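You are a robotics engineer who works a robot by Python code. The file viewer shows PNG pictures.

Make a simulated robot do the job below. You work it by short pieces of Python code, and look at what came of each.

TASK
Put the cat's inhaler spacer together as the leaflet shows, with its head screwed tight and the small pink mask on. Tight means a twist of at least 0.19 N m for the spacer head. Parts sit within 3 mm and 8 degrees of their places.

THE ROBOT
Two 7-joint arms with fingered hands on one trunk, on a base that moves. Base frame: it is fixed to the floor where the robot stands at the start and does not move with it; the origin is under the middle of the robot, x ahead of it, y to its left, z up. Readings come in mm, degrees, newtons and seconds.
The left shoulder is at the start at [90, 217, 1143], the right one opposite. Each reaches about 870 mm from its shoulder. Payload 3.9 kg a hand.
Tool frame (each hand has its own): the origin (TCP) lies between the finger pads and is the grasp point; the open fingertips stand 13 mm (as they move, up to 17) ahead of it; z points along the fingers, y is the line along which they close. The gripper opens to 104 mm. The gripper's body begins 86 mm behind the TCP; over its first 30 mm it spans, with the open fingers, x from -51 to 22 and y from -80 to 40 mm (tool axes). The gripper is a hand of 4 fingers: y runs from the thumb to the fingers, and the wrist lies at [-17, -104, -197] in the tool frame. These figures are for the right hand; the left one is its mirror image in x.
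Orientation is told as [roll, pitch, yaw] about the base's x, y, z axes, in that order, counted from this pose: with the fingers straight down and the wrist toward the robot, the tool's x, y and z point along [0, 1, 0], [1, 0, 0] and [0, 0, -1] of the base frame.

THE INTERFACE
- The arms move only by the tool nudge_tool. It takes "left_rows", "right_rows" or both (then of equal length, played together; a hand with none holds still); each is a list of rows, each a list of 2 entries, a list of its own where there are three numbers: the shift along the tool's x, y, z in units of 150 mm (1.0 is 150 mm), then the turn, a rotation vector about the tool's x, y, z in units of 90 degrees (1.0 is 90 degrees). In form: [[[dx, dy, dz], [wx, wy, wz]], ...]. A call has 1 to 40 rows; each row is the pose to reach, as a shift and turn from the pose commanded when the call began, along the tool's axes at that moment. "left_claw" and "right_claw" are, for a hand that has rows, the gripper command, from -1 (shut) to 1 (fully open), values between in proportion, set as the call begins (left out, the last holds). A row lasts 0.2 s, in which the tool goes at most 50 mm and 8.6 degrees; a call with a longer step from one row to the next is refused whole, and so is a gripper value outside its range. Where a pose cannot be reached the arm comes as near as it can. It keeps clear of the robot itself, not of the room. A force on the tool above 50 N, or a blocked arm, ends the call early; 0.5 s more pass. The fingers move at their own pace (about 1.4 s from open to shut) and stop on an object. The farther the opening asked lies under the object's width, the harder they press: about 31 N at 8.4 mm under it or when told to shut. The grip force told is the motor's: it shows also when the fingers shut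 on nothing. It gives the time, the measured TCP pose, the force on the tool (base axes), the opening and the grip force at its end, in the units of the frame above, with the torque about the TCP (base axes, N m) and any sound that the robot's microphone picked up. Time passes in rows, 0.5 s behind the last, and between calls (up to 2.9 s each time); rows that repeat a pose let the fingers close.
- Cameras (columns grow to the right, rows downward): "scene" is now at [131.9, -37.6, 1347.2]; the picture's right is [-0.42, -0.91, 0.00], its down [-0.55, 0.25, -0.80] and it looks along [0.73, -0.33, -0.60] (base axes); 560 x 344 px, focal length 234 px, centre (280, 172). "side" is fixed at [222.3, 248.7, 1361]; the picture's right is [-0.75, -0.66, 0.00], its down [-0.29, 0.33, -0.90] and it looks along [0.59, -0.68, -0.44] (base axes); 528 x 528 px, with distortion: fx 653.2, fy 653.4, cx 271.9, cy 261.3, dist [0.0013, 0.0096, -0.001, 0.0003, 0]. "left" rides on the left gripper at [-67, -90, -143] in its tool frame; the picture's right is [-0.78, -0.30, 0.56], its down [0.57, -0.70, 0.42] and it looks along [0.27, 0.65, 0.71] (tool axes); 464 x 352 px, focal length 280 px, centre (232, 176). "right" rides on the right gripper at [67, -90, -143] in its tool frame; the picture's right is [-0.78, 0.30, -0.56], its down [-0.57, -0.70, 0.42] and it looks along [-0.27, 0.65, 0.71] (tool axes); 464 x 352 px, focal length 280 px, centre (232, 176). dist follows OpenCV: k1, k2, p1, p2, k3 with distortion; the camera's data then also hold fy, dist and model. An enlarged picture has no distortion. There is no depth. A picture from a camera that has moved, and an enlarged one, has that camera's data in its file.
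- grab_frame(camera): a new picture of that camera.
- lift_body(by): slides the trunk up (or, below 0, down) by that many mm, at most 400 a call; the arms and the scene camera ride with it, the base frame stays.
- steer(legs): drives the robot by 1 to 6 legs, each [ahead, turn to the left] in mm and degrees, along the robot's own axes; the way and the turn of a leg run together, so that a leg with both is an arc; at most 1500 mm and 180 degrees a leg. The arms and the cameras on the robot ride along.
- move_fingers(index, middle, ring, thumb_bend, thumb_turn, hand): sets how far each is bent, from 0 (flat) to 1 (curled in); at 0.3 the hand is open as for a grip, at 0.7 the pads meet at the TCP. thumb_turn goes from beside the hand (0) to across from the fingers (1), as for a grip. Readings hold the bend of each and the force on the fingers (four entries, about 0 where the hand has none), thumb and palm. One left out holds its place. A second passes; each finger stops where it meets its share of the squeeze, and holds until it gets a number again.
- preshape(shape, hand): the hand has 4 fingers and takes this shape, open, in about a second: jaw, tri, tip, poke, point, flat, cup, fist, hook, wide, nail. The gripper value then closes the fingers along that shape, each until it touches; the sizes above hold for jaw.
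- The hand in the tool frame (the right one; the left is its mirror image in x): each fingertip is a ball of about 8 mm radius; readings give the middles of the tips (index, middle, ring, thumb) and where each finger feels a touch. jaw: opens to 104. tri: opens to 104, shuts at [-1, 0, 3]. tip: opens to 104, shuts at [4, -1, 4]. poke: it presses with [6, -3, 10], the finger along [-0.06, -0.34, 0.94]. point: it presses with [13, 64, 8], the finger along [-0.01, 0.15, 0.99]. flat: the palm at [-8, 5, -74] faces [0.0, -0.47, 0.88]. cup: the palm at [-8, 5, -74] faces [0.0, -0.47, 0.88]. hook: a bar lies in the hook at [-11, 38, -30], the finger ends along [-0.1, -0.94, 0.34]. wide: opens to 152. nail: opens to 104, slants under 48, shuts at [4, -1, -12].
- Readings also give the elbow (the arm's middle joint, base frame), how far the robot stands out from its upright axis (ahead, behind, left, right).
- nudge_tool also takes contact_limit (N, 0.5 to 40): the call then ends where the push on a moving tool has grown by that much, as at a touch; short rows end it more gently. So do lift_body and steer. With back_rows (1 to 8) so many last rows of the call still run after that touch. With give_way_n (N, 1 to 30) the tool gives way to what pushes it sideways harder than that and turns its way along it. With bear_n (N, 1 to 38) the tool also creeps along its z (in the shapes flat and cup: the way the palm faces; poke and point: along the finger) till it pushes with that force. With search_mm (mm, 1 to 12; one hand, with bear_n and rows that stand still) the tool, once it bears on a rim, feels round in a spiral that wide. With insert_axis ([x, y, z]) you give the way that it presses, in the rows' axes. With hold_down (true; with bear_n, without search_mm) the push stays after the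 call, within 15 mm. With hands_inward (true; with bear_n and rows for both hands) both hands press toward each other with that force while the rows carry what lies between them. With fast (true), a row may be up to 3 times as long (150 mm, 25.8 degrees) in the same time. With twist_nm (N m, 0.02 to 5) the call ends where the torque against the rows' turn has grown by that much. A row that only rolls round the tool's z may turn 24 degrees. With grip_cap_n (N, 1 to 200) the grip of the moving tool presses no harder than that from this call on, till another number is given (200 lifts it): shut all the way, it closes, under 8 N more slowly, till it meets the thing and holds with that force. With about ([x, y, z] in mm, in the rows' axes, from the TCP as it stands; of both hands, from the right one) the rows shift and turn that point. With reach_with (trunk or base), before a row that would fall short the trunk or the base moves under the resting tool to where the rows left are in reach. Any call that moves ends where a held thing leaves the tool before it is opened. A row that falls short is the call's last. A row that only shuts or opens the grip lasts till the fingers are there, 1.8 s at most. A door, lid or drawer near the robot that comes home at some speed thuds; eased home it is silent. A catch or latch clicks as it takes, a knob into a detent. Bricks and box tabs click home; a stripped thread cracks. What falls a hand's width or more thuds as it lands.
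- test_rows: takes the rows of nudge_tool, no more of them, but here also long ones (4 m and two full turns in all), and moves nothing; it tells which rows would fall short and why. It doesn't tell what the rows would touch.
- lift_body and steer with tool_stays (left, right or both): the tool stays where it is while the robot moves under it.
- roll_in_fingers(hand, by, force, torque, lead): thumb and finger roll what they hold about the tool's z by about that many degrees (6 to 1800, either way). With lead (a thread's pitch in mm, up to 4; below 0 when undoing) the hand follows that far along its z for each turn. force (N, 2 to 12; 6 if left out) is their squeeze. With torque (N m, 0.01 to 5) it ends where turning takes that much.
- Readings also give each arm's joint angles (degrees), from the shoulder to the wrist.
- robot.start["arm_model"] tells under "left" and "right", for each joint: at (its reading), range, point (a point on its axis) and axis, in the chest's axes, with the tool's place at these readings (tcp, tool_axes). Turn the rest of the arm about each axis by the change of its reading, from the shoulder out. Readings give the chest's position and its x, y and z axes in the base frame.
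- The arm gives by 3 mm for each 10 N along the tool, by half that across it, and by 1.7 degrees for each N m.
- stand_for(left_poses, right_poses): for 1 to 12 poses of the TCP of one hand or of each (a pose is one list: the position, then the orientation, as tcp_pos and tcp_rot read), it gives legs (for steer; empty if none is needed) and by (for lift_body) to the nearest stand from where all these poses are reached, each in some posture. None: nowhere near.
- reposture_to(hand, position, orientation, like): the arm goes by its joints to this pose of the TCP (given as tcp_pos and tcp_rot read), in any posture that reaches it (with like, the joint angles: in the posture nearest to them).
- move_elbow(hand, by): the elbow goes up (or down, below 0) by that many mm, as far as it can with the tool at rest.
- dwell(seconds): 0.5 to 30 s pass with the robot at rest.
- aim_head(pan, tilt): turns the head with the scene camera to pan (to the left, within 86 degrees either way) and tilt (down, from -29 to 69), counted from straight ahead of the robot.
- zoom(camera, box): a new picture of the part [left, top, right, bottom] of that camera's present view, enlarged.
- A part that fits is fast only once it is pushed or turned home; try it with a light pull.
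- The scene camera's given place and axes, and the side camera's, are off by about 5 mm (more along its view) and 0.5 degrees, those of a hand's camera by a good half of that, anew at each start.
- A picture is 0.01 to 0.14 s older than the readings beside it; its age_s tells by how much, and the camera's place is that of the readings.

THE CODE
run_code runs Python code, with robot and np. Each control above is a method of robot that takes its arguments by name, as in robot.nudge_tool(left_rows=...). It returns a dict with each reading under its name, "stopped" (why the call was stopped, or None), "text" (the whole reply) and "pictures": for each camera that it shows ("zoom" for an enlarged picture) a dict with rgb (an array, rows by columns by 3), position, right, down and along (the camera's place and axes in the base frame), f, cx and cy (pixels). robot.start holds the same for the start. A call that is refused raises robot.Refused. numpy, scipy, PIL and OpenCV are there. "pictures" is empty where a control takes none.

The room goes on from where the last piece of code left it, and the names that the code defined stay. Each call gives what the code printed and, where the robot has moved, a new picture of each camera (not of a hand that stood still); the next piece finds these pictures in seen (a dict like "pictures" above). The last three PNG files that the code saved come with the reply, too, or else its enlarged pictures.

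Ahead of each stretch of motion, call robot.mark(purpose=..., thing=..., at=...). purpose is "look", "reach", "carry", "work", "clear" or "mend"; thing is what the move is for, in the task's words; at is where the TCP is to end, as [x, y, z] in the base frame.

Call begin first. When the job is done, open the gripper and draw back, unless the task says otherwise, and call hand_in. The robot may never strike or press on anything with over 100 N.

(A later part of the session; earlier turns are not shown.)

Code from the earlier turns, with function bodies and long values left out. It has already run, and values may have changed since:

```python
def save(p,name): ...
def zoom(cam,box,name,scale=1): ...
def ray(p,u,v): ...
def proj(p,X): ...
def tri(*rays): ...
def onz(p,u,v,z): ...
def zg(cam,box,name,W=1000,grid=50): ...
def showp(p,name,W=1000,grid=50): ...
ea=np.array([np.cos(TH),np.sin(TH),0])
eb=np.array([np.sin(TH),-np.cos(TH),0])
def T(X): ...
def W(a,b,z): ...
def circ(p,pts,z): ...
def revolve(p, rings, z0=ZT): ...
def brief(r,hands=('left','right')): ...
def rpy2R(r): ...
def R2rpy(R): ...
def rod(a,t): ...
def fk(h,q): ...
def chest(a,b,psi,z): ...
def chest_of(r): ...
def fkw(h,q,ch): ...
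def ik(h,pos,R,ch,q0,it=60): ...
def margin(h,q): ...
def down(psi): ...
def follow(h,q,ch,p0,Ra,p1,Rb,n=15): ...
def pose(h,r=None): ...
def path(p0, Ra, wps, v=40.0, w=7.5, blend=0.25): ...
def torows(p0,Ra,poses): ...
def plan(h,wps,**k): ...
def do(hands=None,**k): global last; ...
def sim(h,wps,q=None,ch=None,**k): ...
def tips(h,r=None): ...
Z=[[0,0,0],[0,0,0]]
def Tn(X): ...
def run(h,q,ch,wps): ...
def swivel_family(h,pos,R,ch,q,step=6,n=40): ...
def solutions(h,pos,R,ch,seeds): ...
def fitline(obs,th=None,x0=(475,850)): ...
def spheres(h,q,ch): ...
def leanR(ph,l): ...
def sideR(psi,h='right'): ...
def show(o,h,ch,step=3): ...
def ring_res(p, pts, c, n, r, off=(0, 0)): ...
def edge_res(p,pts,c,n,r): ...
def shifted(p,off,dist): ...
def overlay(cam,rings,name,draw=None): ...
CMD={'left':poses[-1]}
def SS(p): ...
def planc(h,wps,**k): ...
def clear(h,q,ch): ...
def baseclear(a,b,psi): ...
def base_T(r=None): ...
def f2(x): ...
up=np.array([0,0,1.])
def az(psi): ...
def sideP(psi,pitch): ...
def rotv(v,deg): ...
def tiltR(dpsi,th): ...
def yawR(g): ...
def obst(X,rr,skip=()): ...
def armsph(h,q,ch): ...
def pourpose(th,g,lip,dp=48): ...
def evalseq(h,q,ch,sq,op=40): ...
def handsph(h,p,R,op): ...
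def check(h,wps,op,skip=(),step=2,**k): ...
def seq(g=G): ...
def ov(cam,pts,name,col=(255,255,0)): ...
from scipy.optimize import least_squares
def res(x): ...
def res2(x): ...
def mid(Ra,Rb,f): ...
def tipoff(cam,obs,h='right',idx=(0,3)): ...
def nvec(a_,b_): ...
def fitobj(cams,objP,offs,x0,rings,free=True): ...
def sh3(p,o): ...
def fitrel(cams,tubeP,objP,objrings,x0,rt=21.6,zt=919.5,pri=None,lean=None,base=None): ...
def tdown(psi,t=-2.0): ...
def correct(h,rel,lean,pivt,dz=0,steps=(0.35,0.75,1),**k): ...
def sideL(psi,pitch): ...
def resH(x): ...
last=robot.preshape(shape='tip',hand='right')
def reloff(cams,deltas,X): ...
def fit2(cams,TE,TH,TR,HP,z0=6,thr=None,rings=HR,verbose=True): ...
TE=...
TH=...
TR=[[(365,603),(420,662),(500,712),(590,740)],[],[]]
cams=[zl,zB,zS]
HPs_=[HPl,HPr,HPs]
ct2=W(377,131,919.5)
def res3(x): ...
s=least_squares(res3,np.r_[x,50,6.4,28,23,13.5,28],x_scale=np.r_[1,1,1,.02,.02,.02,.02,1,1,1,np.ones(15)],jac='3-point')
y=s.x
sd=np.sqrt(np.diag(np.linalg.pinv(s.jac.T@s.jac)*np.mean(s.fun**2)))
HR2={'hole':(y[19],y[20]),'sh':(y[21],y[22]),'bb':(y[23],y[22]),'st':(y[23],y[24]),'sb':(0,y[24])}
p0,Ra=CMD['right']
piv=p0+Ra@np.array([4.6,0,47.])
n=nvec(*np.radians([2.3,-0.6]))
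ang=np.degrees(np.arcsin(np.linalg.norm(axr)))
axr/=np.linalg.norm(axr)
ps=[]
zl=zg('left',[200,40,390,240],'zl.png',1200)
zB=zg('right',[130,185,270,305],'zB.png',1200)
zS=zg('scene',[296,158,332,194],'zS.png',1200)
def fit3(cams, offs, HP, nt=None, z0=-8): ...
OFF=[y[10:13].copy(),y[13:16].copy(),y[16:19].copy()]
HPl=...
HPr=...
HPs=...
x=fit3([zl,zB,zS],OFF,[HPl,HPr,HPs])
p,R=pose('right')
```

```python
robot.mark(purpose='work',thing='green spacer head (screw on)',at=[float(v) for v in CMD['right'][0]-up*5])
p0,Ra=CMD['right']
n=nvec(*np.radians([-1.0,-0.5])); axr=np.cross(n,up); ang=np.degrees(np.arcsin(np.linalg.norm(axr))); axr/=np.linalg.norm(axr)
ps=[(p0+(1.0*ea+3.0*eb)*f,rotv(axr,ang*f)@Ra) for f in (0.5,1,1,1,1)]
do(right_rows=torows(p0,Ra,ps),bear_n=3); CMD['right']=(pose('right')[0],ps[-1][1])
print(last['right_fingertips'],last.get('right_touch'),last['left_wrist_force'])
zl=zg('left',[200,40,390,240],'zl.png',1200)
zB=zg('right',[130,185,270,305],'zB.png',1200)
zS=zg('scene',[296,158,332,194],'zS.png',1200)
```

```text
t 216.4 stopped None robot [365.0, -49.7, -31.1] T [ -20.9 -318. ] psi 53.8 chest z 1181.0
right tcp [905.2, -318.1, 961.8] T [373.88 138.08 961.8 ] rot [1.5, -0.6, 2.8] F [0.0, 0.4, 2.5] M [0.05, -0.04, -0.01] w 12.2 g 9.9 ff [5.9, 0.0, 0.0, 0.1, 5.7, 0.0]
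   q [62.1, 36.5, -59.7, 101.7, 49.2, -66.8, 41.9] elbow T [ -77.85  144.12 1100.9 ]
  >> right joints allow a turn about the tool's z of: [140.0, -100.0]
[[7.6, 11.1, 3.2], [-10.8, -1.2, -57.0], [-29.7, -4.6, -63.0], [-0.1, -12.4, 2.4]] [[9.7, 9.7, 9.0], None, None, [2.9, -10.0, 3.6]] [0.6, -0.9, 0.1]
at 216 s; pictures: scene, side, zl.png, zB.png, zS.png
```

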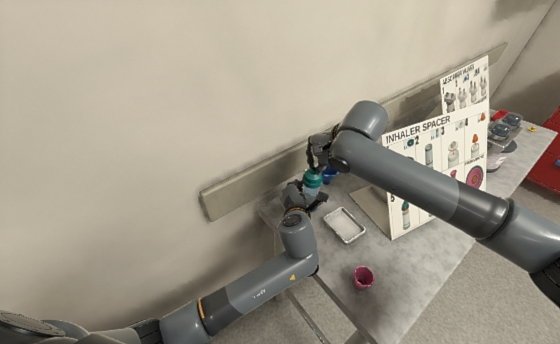

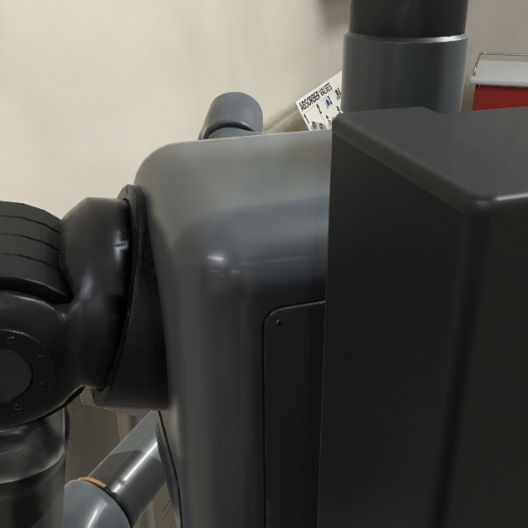

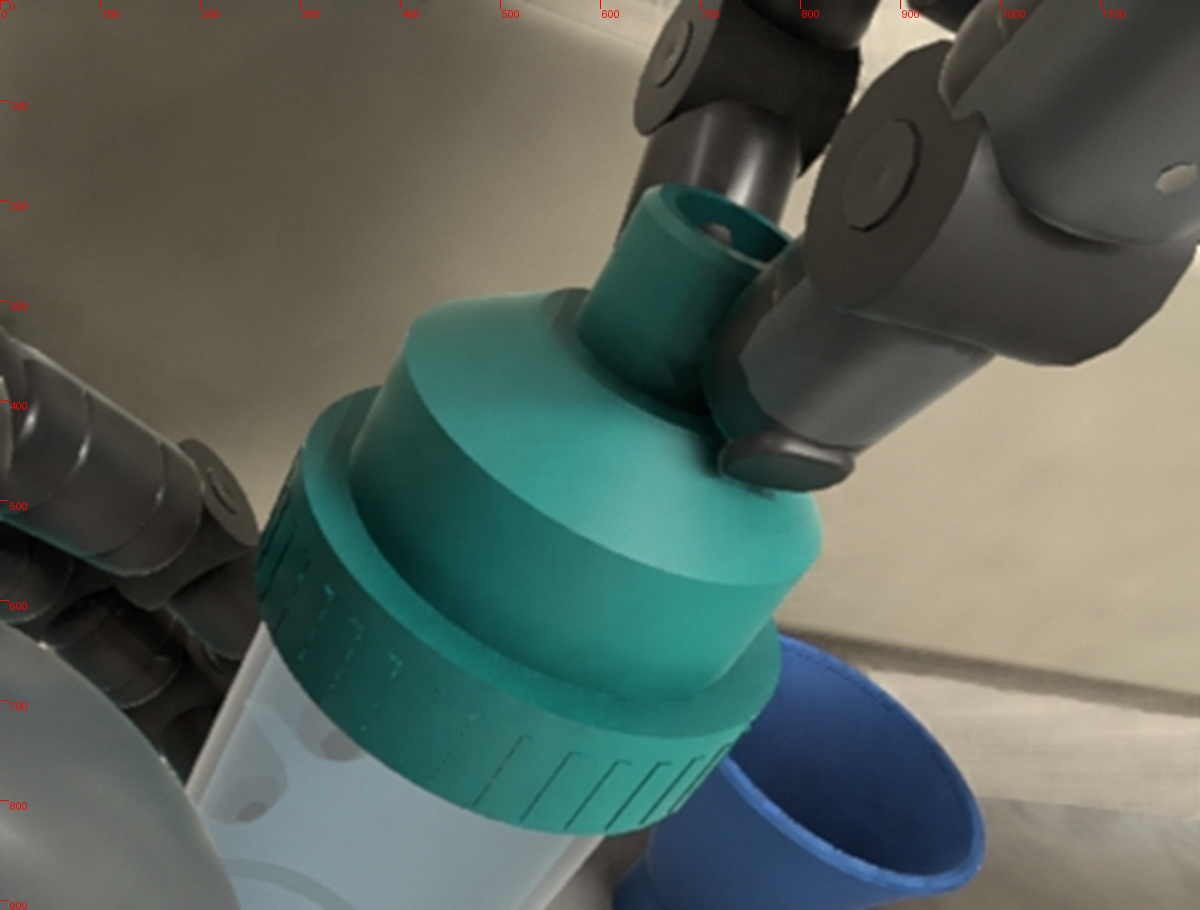

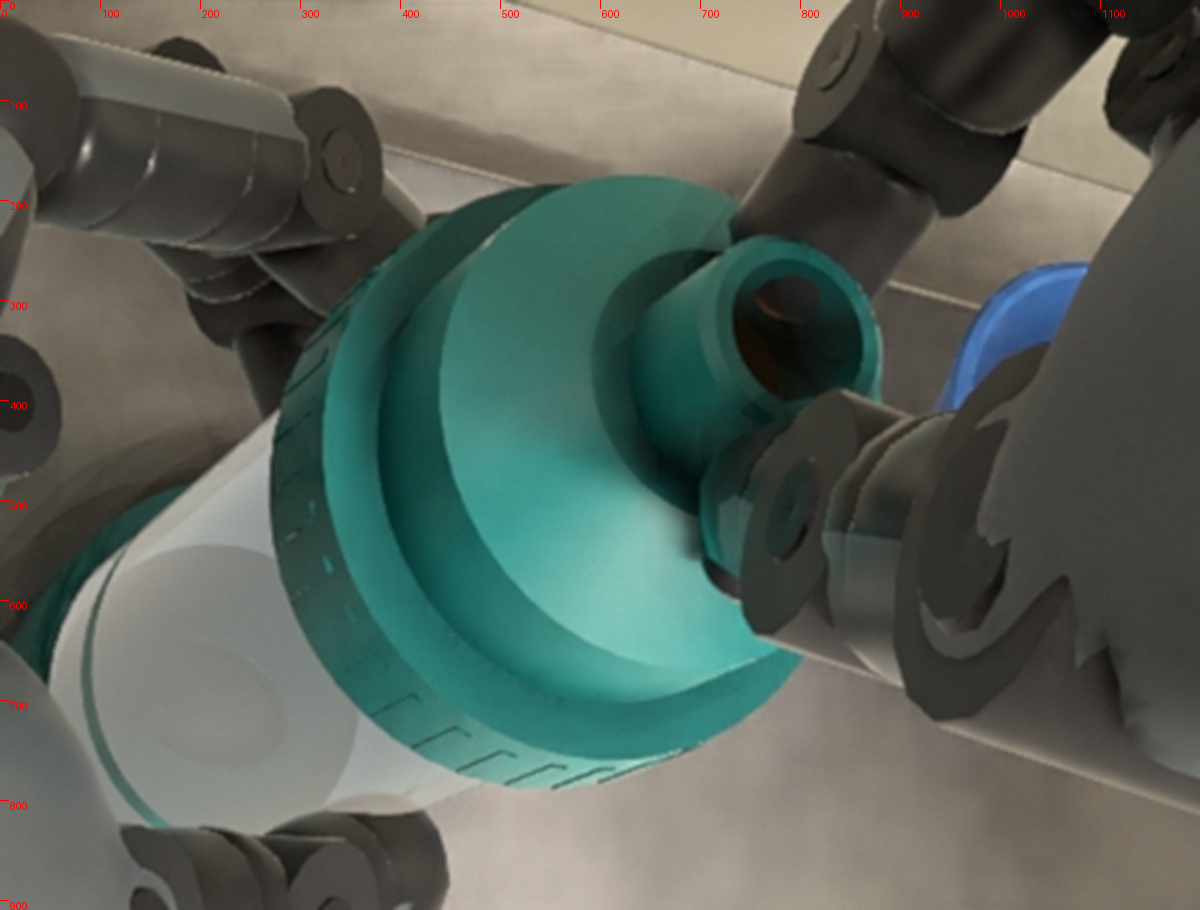

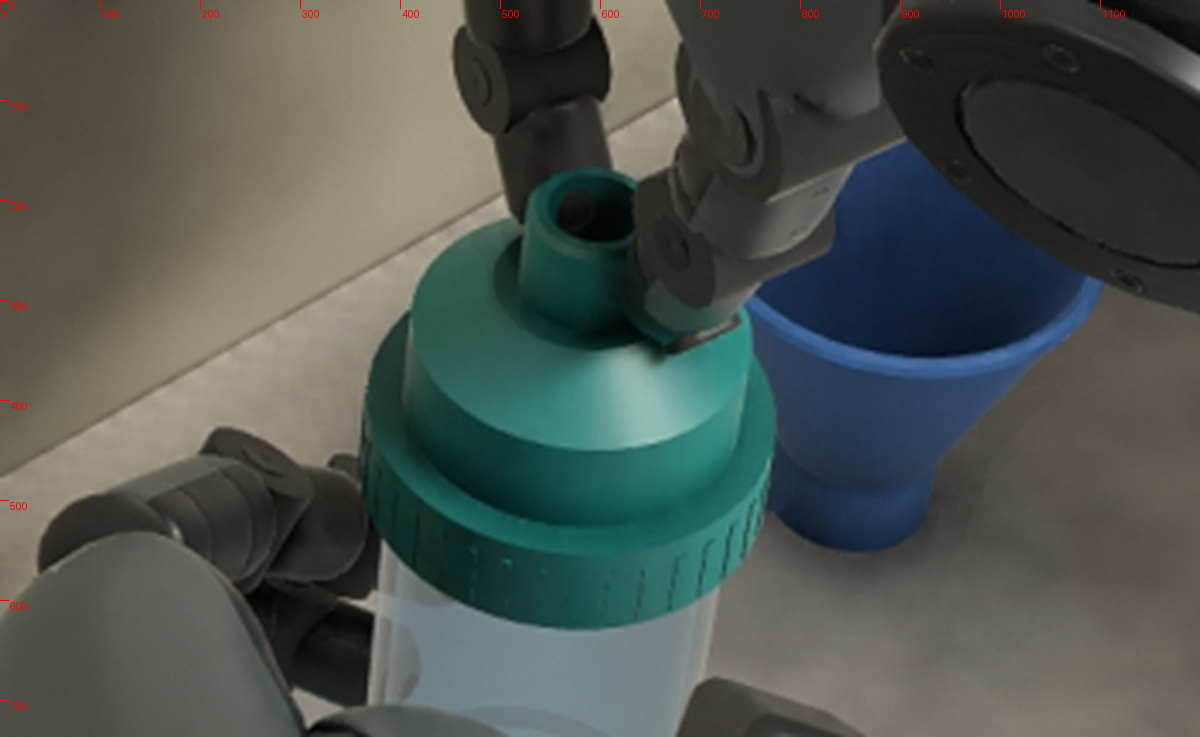

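```python
last=robot.roll_in_fingers(hand='right',by=360,lead=2.5,force=7,torque=0.08); brief(last,['right','left'])
for l in last['text'].split('\n'):
    if not any(l.startswith(x) for x in ('t:','left_','right_','trunk','robot x','stands','chest','head pan')): print('  >>',l)
print(last['right_fingertips'])
zl=zg('left',[200,40,390,240],'zl.png',1200)
zB=zg('right',[130,185,270,305],'zB.png',1200)
zS=zg('scene',[296,158,332,194],'zS.png',1200)
```

```text
t 256.3 stopped None robot [365.0, -49.7, -31.1] T [ -20.9 -318. ] psi 53.8 chest z 1182.1
right tcp [904.5, -308.7, 962.1] T [376.86 129.13 962.1 ] rot [0.9, -0.8, 3.2] F [0.5, 0.2, 0.8] M [-0.03, -0.01, 0.03] w 17.9 g 0.1 ff [0.1, 0.0, 0.0, 0.0, 0.0, 0.0]
   q [55.9, 30.3, -52.2, 101.5, 43.2, -73.0, 37.1] elbow T [ -69.9   125.12 1063.9 ]
left tcp [905.6, -308.3, 865.1] T [378.03 129.19 865.1 ] rot [-57.9, -0.1, 27.7] F [-0.1, 1.2, -1.1] M [0.02, 0.0, -0.01] w 36.8 g 19.8 ff [9.0, 11.4, 0.0, 0.0, 19.1, 0.0]
   q [7.4, 13.4, -42.3, 99.2, -43.3, -62.3, 138.3] elbow T [ 272.26 -374.11  902.3 ]
  >> fingers rolled: 360.0
  >> strokes: 6
[[8.1, 16.8, 5.0], [-10.7, -3.7, -45.9], [-30.0, -5.9, -54.1], [-0.1, -18.4, 2.5]]
at 256 s; pictures: scene, right, side, zl.png, zB.png, zS.png
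```

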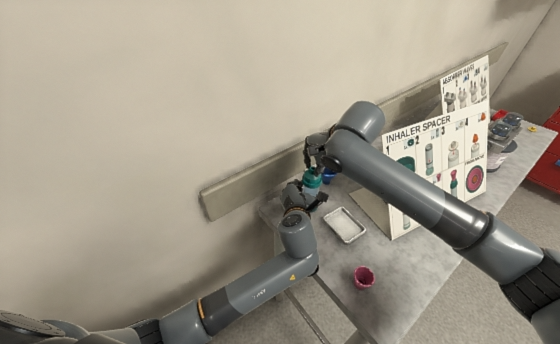

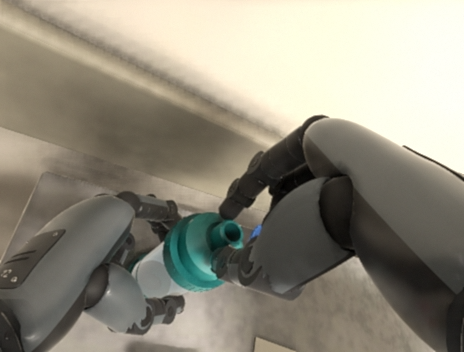

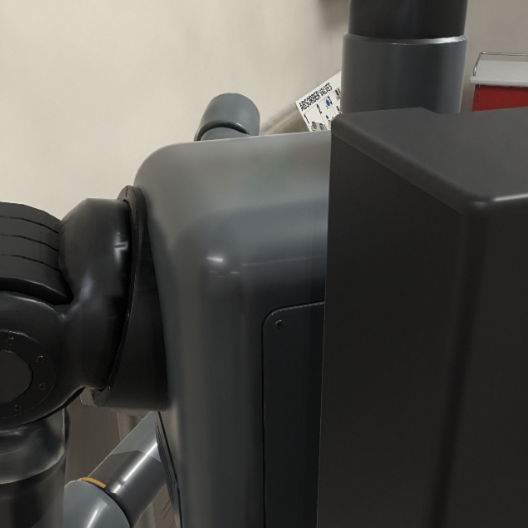

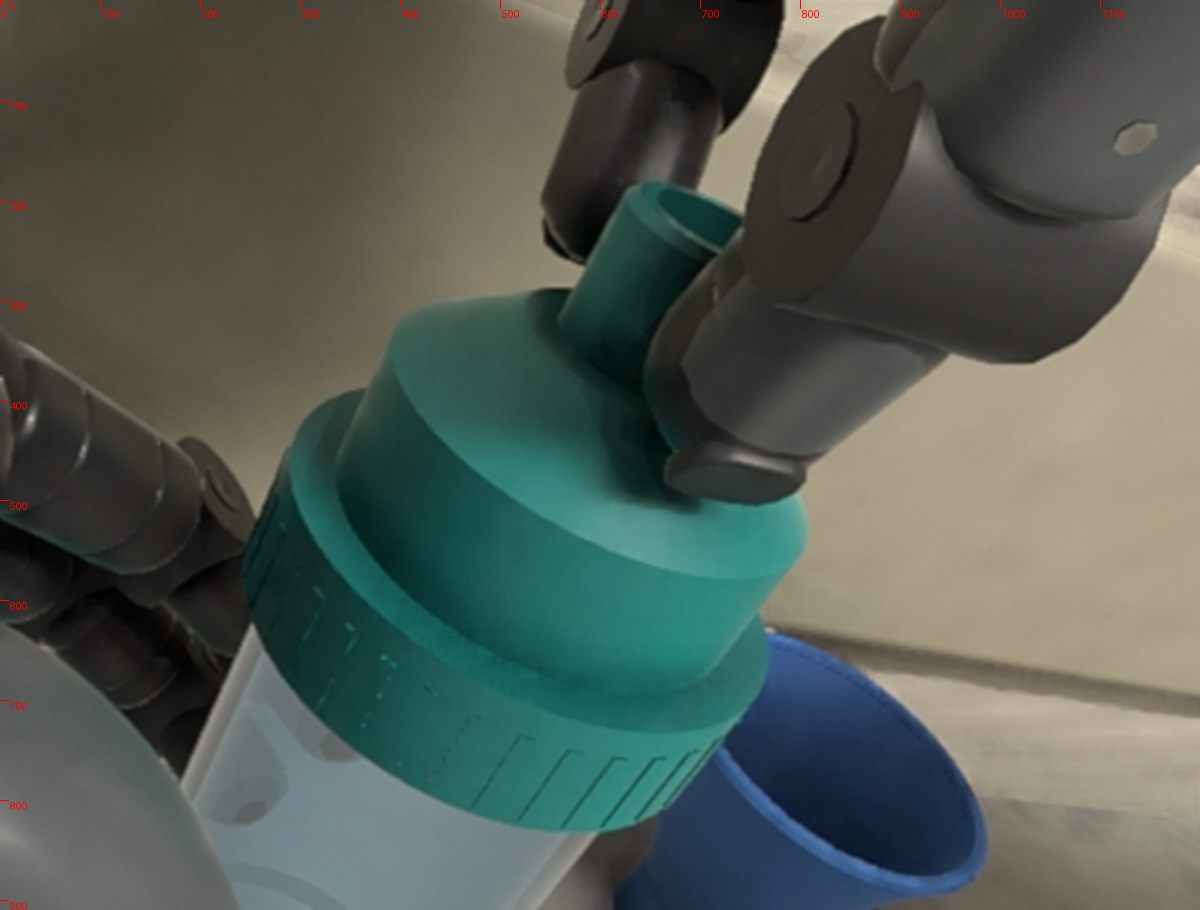

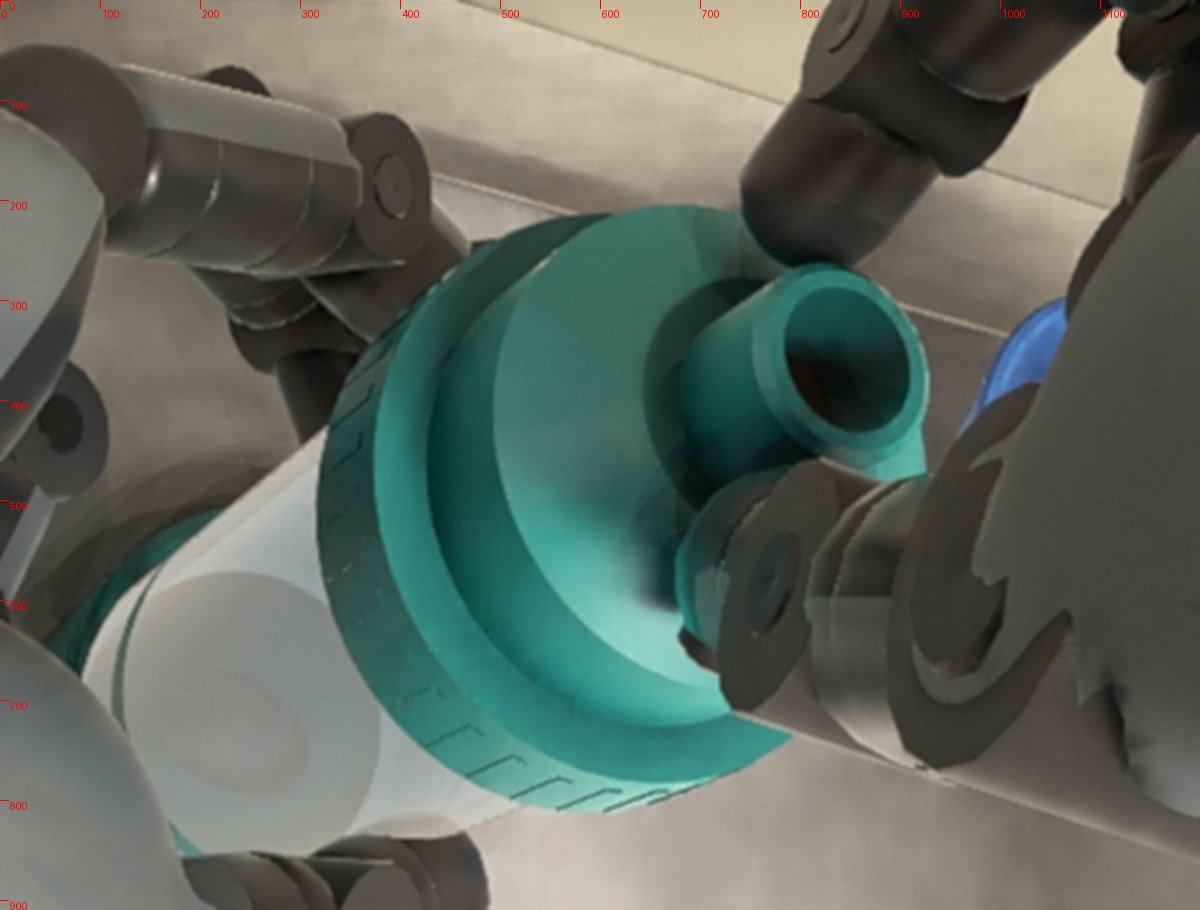

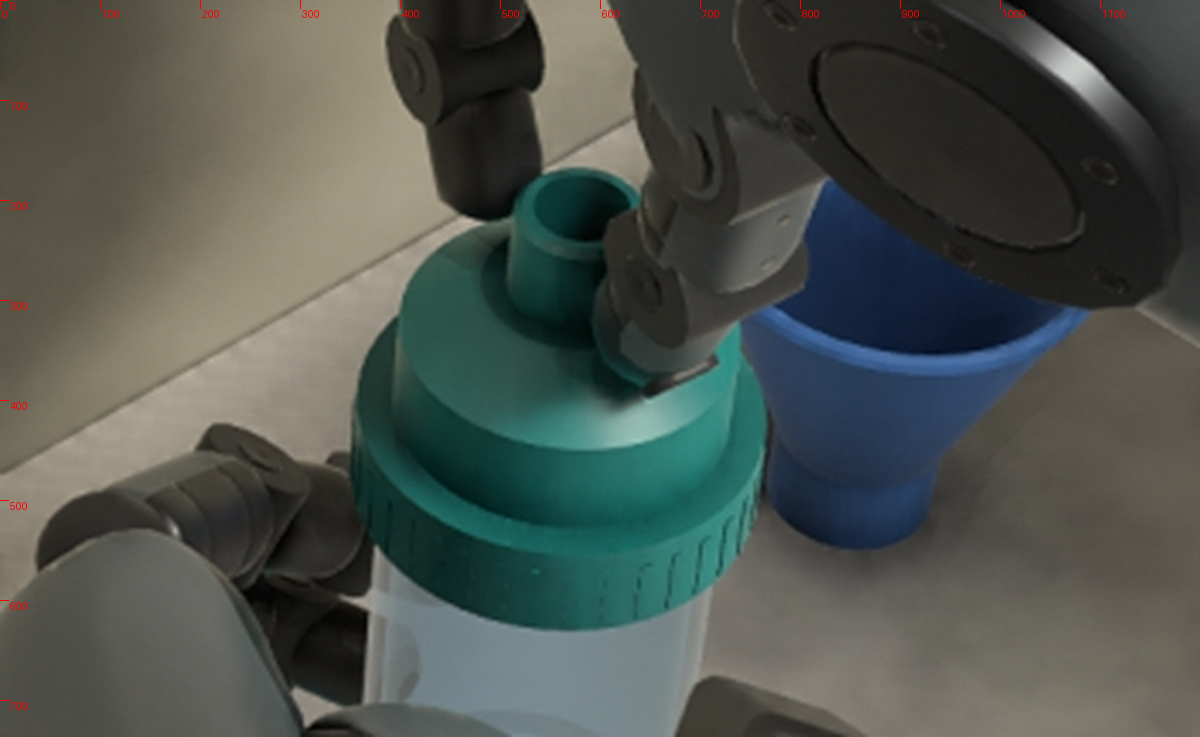

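```python
HPl={'sb':[(243,580),(262,645),(322,722),(402,784),(492,822),(572,832),(642,818)],'st':[(288,460),(313,540),(393,627),(493,695),(593,728),(673,733),(743,710),(768,657),(345,391)],'bb':[(337,478),(368,551),(453,630),(563,682),(653,692),(708,672)],'sh':[(388,352),(423,426),(513,504),(623,561),(733,579),(797,558),(808,525)]}
HPr={'sb':[(317,505),(331,605),(379,695),(454,765),(534,804),(604,813)],'st':[(374,470),(393,573),(451,678),(541,752),(646,782),(746,762)],'bb':[(428,458),(447,558),(507,652),(597,713),(677,726)],'sh':[(493,408),(511,315),(584,234),(679,204),(516,523),(579,618),(669,678)],'hole':[(785,345),(798,305),(838,287),(888,312),(910,368),(890,420),(855,431),(808,400)]}
HPs={'sb':[(358,515),(412,584),(492,622),(572,630),(662,613),(732,560)],'st':[(352,415),(382,480),(462,537),(562,556),(662,542),(737,492),(765,420)],'bb':[(392,425),(442,492),(562,528),(672,505),(727,450)],'sh':[(398,325),(442,405),(562,450),(672,432),(732,378)],'hole':[(533,208),(577,178),(582,242)]}
x=fit3([zl,zB,zS],OFF,[HPl,HPr,HPs])
p,R=pose('right'); cam=sh3(zB,(-1.8,-2.4,-3)); 
s=least_squares(lambda v: ring_res(cam,HPr['hole'],v,up,6.2)+ring_res(cam,HPr['sh'],v-up*22.1,up,22.8)+ring_res(cam,HPr['sb'],v-up*51,up,27.8),p+up*4.0); print('spigot top in tool',R.T@(s.x-p))
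z5=zg('scene',[385,165,490,245],'z5.png',1200)
```

```text
rel [ 0.5  -1.73 -7.77] lean [ 0.3 -1.5] [-0.1  0.  -0.  -0.3 -0.4 -0.2  0.  -0.1  0. ] rms 0.2
spigot top in tool [ 0.49 -0.8  -1.93]
at 256 s; pictures: z5.png
```

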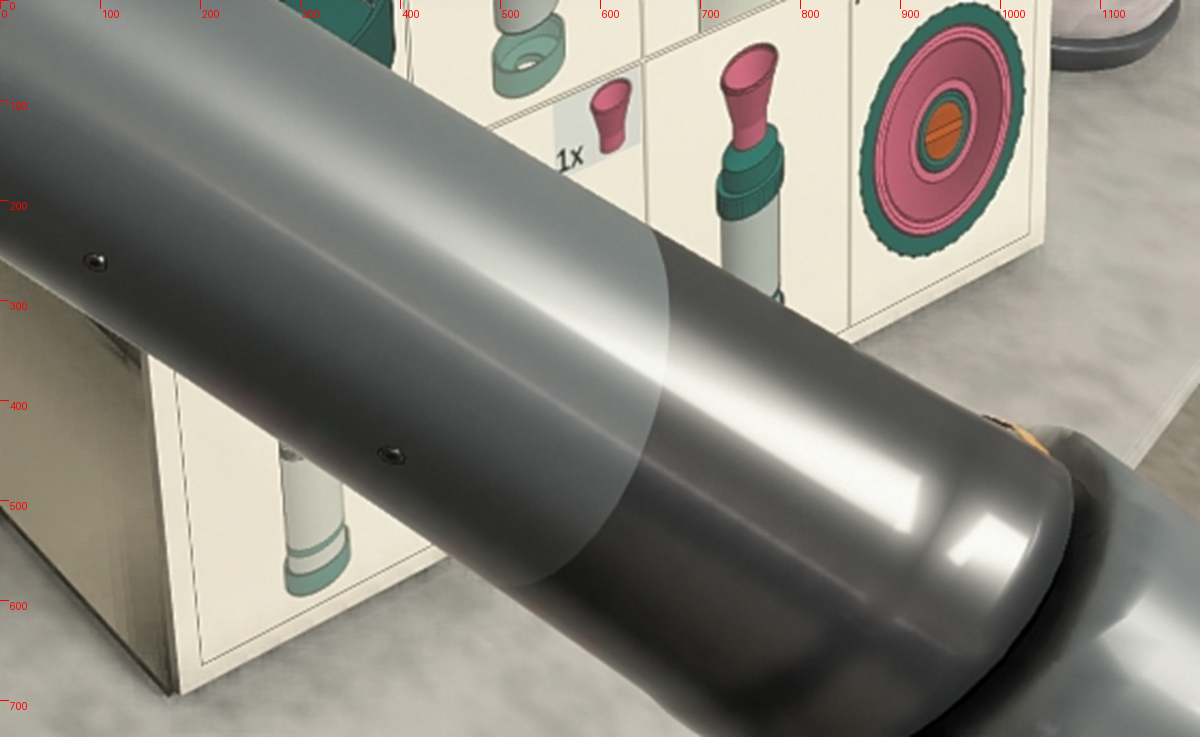

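```python
p,R=pose('right'); CMD['right']=(p,R)
AX=s.x.copy(); AX=AX+(-0.6*ea+2.4*eb)   # tube axis in the right arm's frame
print('axis',T(AX))
pl,Rl=pose('left'); XL,rL=handsph('left',pl,Rl,44); ch=chest_of(last)
XA,rA=armsph('left',np.array(last['left_joint angles']),ch)
def tcpat(psi,z): 
    R_=down(psi); q=AX-R_@np.array([-0.7,0.3,0]); q[2]=z; return q,R_
o=sim('right',[tcpat(-40,980),tcpat(-40,940)]+[tcpat(ps_,940) for ps_ in range(-30,100,10)],v=30,w=5,blend=0.05)
for q,e,pts in o[14::2]:
    p_,R_,_=fkw('right',q,ch); X1,r1=handsph('right',p_,R_,56); X2,r2=armsph('right',q,ch)
    d=obst(X1,r1,('head','tube')); d2=obst(X2,r2,('head','tube'))
    D=np.linalg.norm(X1[:,None]-XL[None],axis=2)-r1[:,None]-rL[None]
    print(round(22.7-R2rpy(R_)[2]),q.round(),'m',round(margin('right',q)),'wall',d['wall'],d2['wall'],'leaf',d['leaf'],d2['leaf'],'left',D.min().round())
```

```text
axis [375.63 130.83 964.03]
-37 [ 63.  27. -48.  80.  86. -73. -37.] m 42 wall 45 132 leaf 33 36 left 18.0
-28 [ 61.  30. -49.  86.  80. -69. -25.] m 46 wall 42 144 leaf 40 44 left 22.0
-18 [ 59.  31. -50.  91.  73. -66. -11.] m 49 wall 41 154 leaf 51 55 left 24.0
-8 [ 58.  32. -52.  95.  64. -65.   2.] m 49 wall 40 161 leaf 65 68 left 25.0
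2 [ 56.  32. -53.  98.  56. -66.  15.] m 46 wall 41 165 leaf 79 83 left 27.0
12 [ 56.  31. -54. 100.  48. -68.  28.] m 44 wall 40 166 leaf 90 99 left 30.0
21 [ 55.  30. -55. 100.  40. -72.  39.] m 43 wall 40 163 leaf 101 115 left 31.0
31 [ 55.  28. -56. 100.  34. -77.  50.] m 38 wall 41 158 leaf 109 130 left 30.0
41 [ 55.  26. -57.  99.  29. -83.  60.] m 32 wall 44 150 leaf 110 142 left 29.0
51 [ 56.  23. -57.  98.  25. -89.  68.] m 26 wall 49 139 leaf 111 152 left 30.0
61 [ 56.  20. -58.  95.  23. -94.  77.] m 21 wall 54 126 leaf 110 160 left 30.0
70 [  57.   16.  -58.   91.   21. -100.   84.] m 15 wall 60 111 leaf 110 167 left 25.0
80 [  58.   12.  -57.   87.   19. -106.   91.] m 9 wall 41 95 leaf 110 171 left 20.0
89 [  59.    9.  -57.   83.   18. -110.   98.] m 5 wall 26 80 leaf 112 174 left 17.0
at 256 s; pictures: none, as the robot has not moved
```

```python
robot.mark(purpose='reach',thing='green spacer head (grip its body)',at=[float(v) for v in tcpat(-35,940)[0]])
p0,Ra=CMD['right']
rows,end=planc('right',[(p0+up*14,Ra),tcpat(-35,986)],v=12,w=8,blend=0.2)
do(right_rows=rows); CMD['right']=end
last=robot.preshape(shape='tri',hand='right')
rows,end=planc('right',[tcpat(-35,952)],v=10,w=8)
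do(right_rows=rows,right_claw=2*62/104-1); CMD['right']=end
print(last['right_fingertips'])
zl=zg('left',[180,20,420,240],'zl.png',1200)
zB=zg('right',[130,150,310,320],'zB.png',1200)
zS=zg('scene',[290,150,340,196],'zS.png',1200)
```

```text
t 258.7 stopped None robot [365.0, -49.7, -31.1] T [ -20.9 -318. ] psi 53.8 chest z 1182.1
right tcp [902.9, -309.4, 986.8] T [375.11 129.16 986.8 ] rot [0.0, -0.3, 57.8] F [-0.6, -0.6, 0.6] M [-0.01, 0.0, 0.01] w 17.9 g 0.1 ff [0.0, 0.0, 0.0, 0.0, 0.0, 0.0]
   q [64.9, 28.3, -44.3, 83.3, 86.0, -76.8, -31.7] elbow T [ -39.37  133.77 1105.7 ]
  >> right joints allow a turn about the tool's z of: [190.0, -50.0]
t 261.2 stopped None robot [365.0, -49.7, -31.1] T [ -20.9 -318. ] psi 53.8 chest z 1182.1
right tcp [901.8, -310.7, 952.7] T [373.6  129.94 952.7 ] rot [0.1, -0.2, 57.7] F [-1.3, 0.3, -0.5] M [0.0, -0.01, -0.02] w 62.0 g 0.2 ff [0.0, 0.0, 0.1, 0.0, 0.1, 0.0]
   q [62.2, 27.5, -45.8, 82.6, 84.2, -74.4, -33.5] elbow T [ -42.05  130.59 1091.2 ]
  >> right joints allow a turn about the tool's z of: [130.0, -50.0]
[[9.8, 39.5, 3.7], [-10.8, 39.2, 4.8], [-30.0, -5.9, -54.1], [-0.6, -39.1, 2.8]]
at 261 s; pictures: scene, right, side, zl.png, zB.png, zS.png
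```

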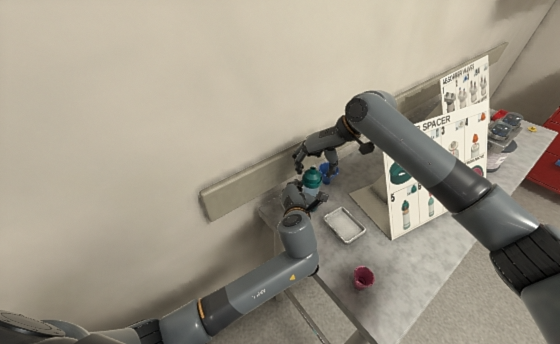

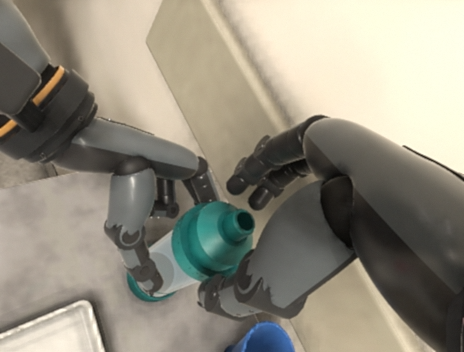

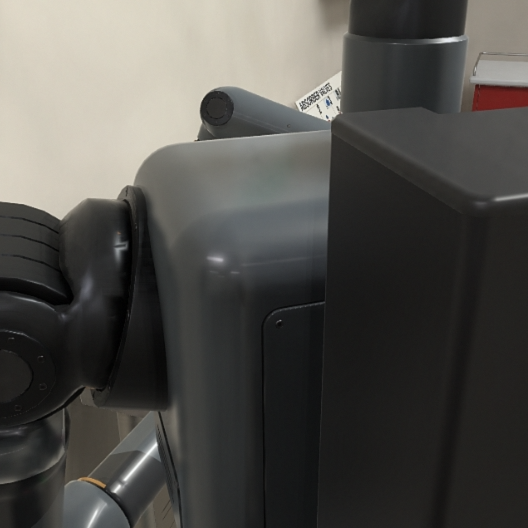

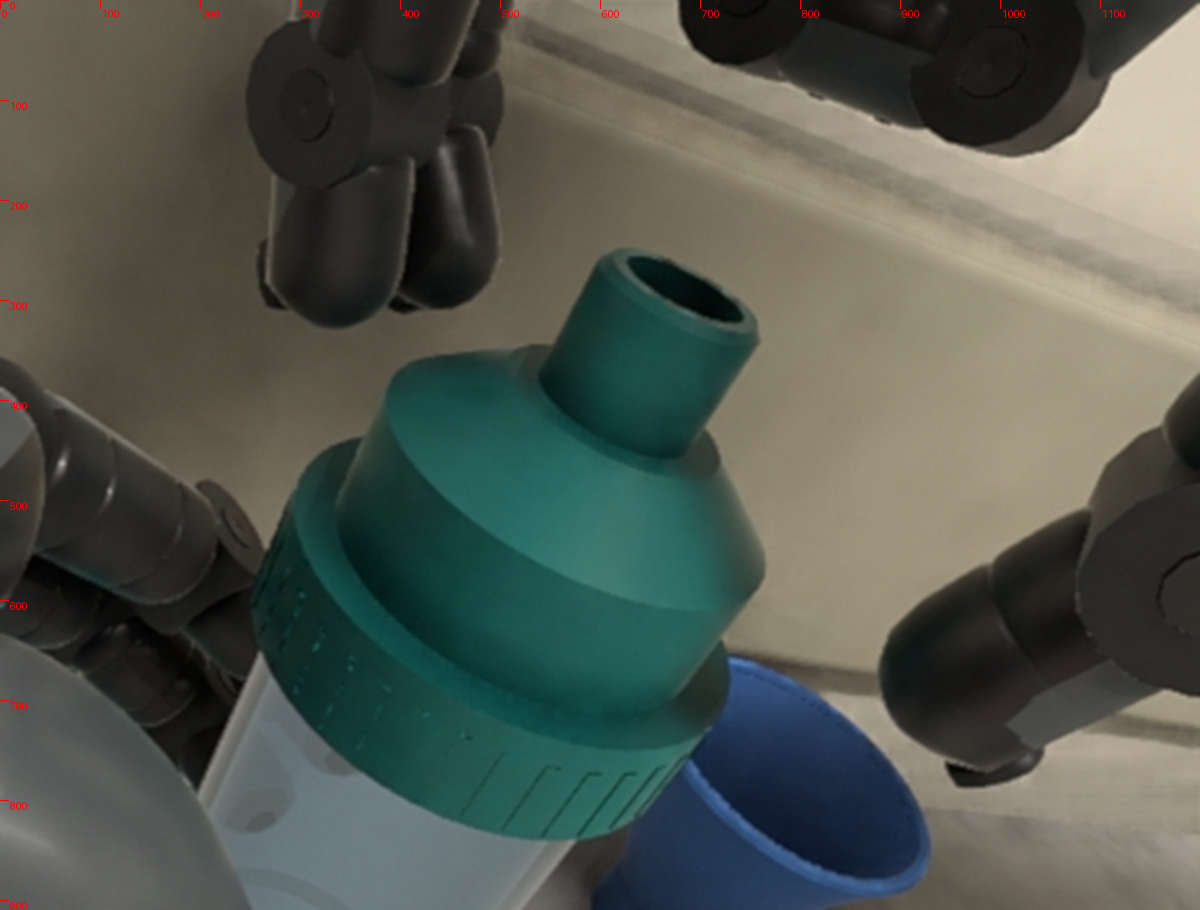

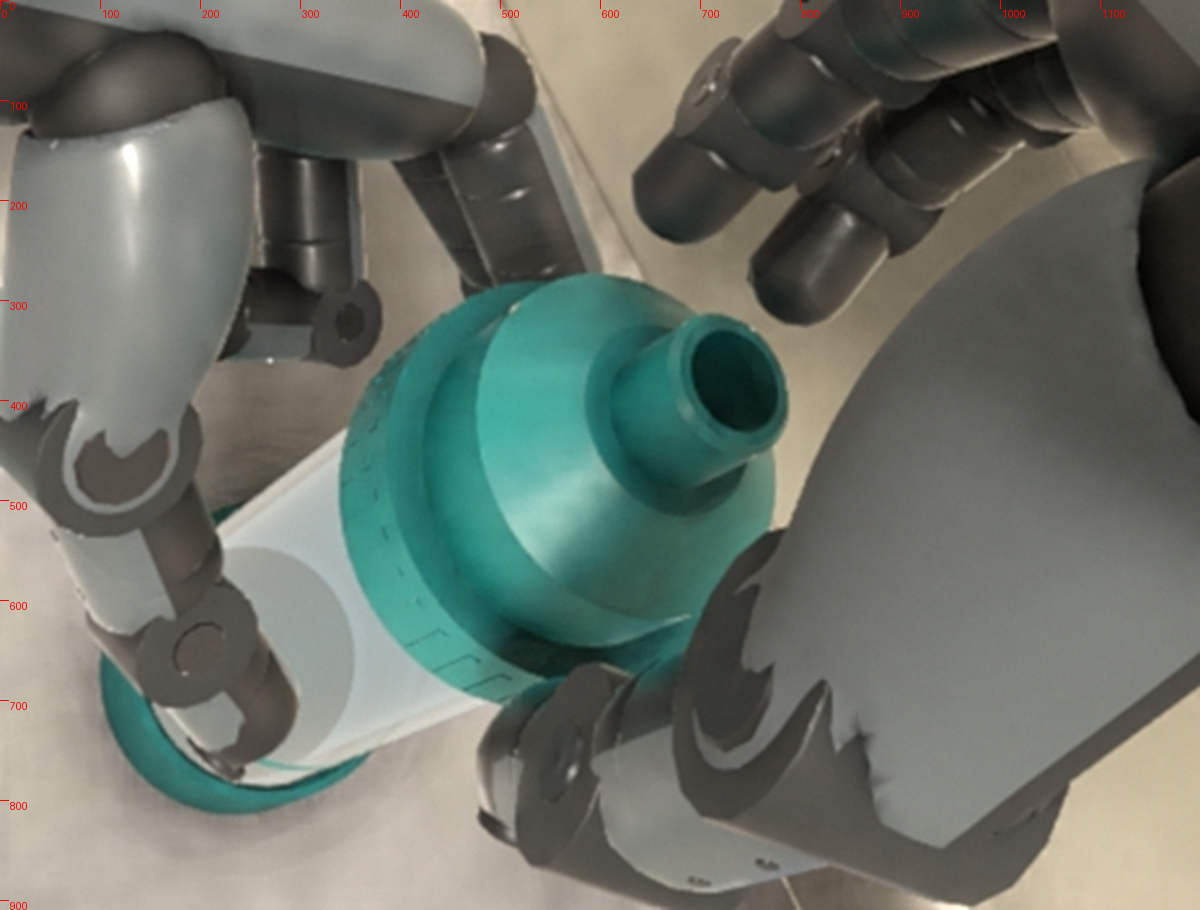

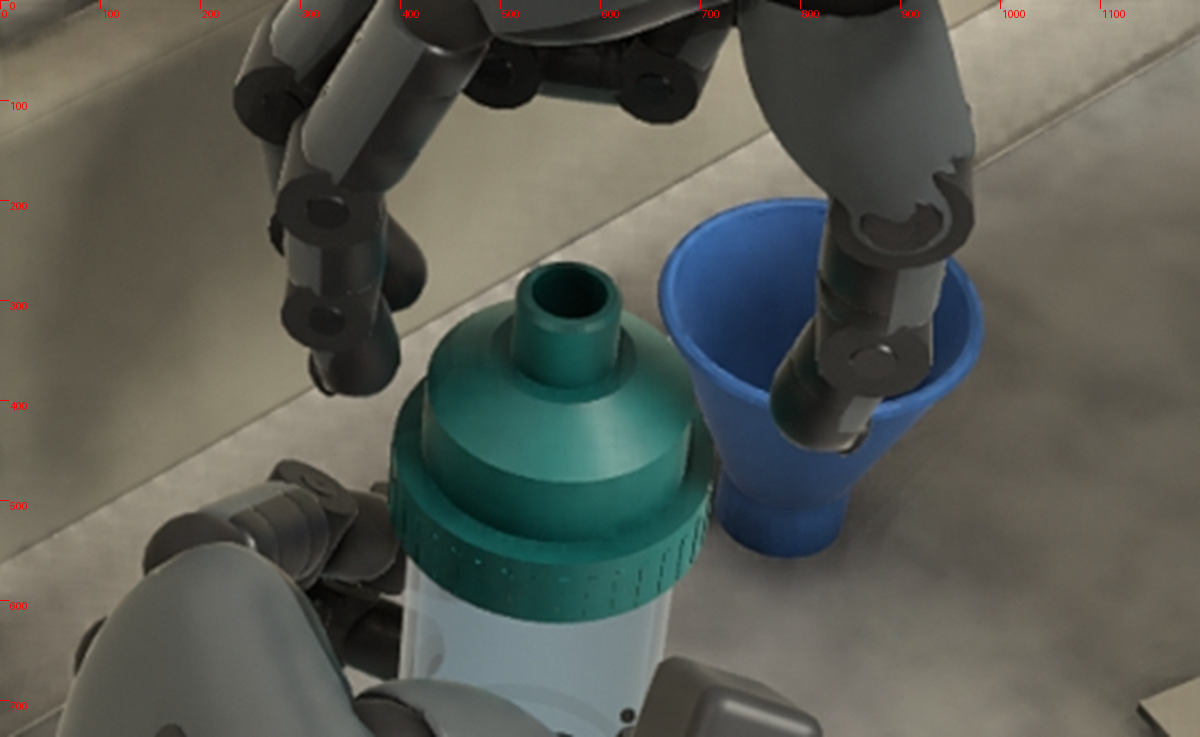

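```python
oB,l=tipoff(zB,[(683,190),(803,272)],idx=(0,1)); print(oB,l)
oL,l=tipoff(zl,[(338,258),(440,250),(960,680)],idx=(0,1,3)); print(oL,l)
HPr={'hole':[(692,370),(703,338),(727,329),(760,350),(777,392),(765,423),(742,431),(708,410)],'sh':[(477,400),(495,335),(545,285),(600,274),(670,297),(495,505),(560,590),(640,621),(775,490)],'sb':[(339,490),(355,570),(410,655),(490,700)]}
HPl={'hole':[(627,262),(650,255),(700,277),(742,312),(725,323),(665,298)],'sh':[(386,400),(420,470),(500,540),(600,592),(700,611),(755,590)],'sb':[(252,615),(275,675),(340,755),(440,820),(540,841),(620,828)]}
TEr=[(338,432),(280,475),(220,520),(480,702),(420,728),(360,753)]; TEl=[(255,655),(200,785),(572,843),(520,905)]
p,R=pose('right')
def r4(x):
    cb=sh3(zB,(oB[0],oB[1],x[7])); cl=sh3(zl,(oL[0],oL[1],x[8])); n=nvec(x[3],x[4]); r=[]
    for c,HP in ((cb,HPr),(cl,HPl)):
        for k,pts in HP.items(): r+=ring_res(c,pts,x[:3]+n*HR2[k][0],n,HR2[k][1])
    ctt=np.r_[x[5:7],915]
    return np.r_[r,edge_res(cb,TEr,ctt,up,23.5),edge_res(cl,TEl,ctt,up,23.5),x[7:]*0.03]
s=least_squares(r4,np.r_[W(375,130,912),.001,.001,W(375,130,0)[:2],0.1,0.1],x_scale=[1,1,1,.02,.02,1,1,1,1],jac='3-point'); x=s.x
print('head',T(x[:3]).round(1),np.degrees(x[3:5]).round(1),'tube',T(np.r_[x[5:7],0]).round(1),x[7:].round(1),np.sqrt(np.mean(s.fun**2)))
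print('tube in tool',R.T@(np.r_[x[5:7],p[2]]-p),'head in tool',R.T@(x[:3]+nvec(x[3],x[4])*24-p))
```

```text
[-2.44 -3.47] [array([-1.59, -3.82]), array([-3.28, -3.11])]
[-4.4 -1.4] [array([-4.82, -1.5 ]), array([-5.41, -0.5 ]), array([-2.97, -2.18])]
head [377.4 126.4 911.9] [ 0.4 -1.3] tube [377.3 127.    0. ] [-1.5  4.3] 0.3788540313695971
tube in tool [0.25 4.75 0.02] head in tool [ 1.    5.51 16.86]
at 261 s; pictures: none, as the robot has not moved
```

```python
p0,Ra=CMD['right']
d=Ra@np.array([1.0,4.2,0])+up*(938.7-p[2])
ps=[(p0+d*[g_,g_,f],Ra) for f,g_ in ((0.15,0.5),(0.45,1),(0.8,1),(1,1))]
do(right_rows=torows(p0,Ra,ps),right_claw=2*54/104-1,contact_limit=4); CMD['right']=ps[-1]
if not last['stopped']:
    do(right_rows=[Z]*2,right_claw=-1,grip_cap_n=22,hands=['right','left'])
print(last['right_fingertips'],last.get('right_touch'))
zl=zg('left',[200,40,390,240],'zl.png',1200)
zS=zg('scene',[290,150,340,196],'zS.png',1200)
```

```text
t 262.4 stopped None robot [365.0, -49.7, -31.1] T [ -20.9 -318. ] psi 53.8 chest z 1182.1
right tcp [903.4, -306.7, 938.1] T [376.62 126.87 938.1 ] rot [0.0, -0.2, 57.7] F [-0.4, -0.1, 0.6] M [-0.02, 0.03, 0.03] w 53.0 g 0.1 ff [0.0, 0.0, 0.0, 0.1, 0.0, 0.0]
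   q [61.4, 26.6, -46.7, 81.9, 83.2, -73.1, -34.0] elbow T [ -36.92  124.28 1083.4 ]
  >> right joints allow a turn about the tool's z of: [190.0, -50.0]
t 263.7 stopped None robot [365.0, -49.7, -31.1] T [ -20.9 -318. ] psi 53.8 chest z 1182.1
right tcp [903.5, -306.5, 938.2] T [376.78 126.72 938.2 ] rot [0.0, -0.3, 57.7] F [-0.1, 0.7, 0.1] M [0.04, -0.04, 0.0] w 37.6 g 16.3 ff [7.0, 7.3, 0.0, 0.0, 14.0, 0.2]
   q [61.3, 26.6, -46.7, 82.0, 83.2, -73.0, -33.9] elbow T [ -36.92  124.28 1083.4 ]
left tcp [905.7, -308.3, 865.1] T [378.12 129.23 865.1 ] rot [-57.9, 0.0, 27.8] F [-0.2, -0.4, -0.5] M [0.02, 0.02, 0.01] w 37.1 g 19.9 ff [8.9, 11.7, 0.0, 0.1, 20.1, 0.0]
   q [7.4, 13.4, -42.3, 99.2, -43.3, -62.3, 138.4] elbow T [ 270.81 -378.41  900.5 ]
  >> right joints allow a turn about the tool's z of: [190.0, -50.0]
[[9.1, 26.7, 3.9], [-11.1, 26.9, 4.9], [-30.3, -7.3, -57.5], [-0.1, -28.7, 2.9]] [[6.3, 21.7, 4.0], [-7.0, 24.7, 12.7], None, [0.7, -23.0, 3.6]]
at 264 s; pictures: scene, right, side, zl.png, zS.png
```

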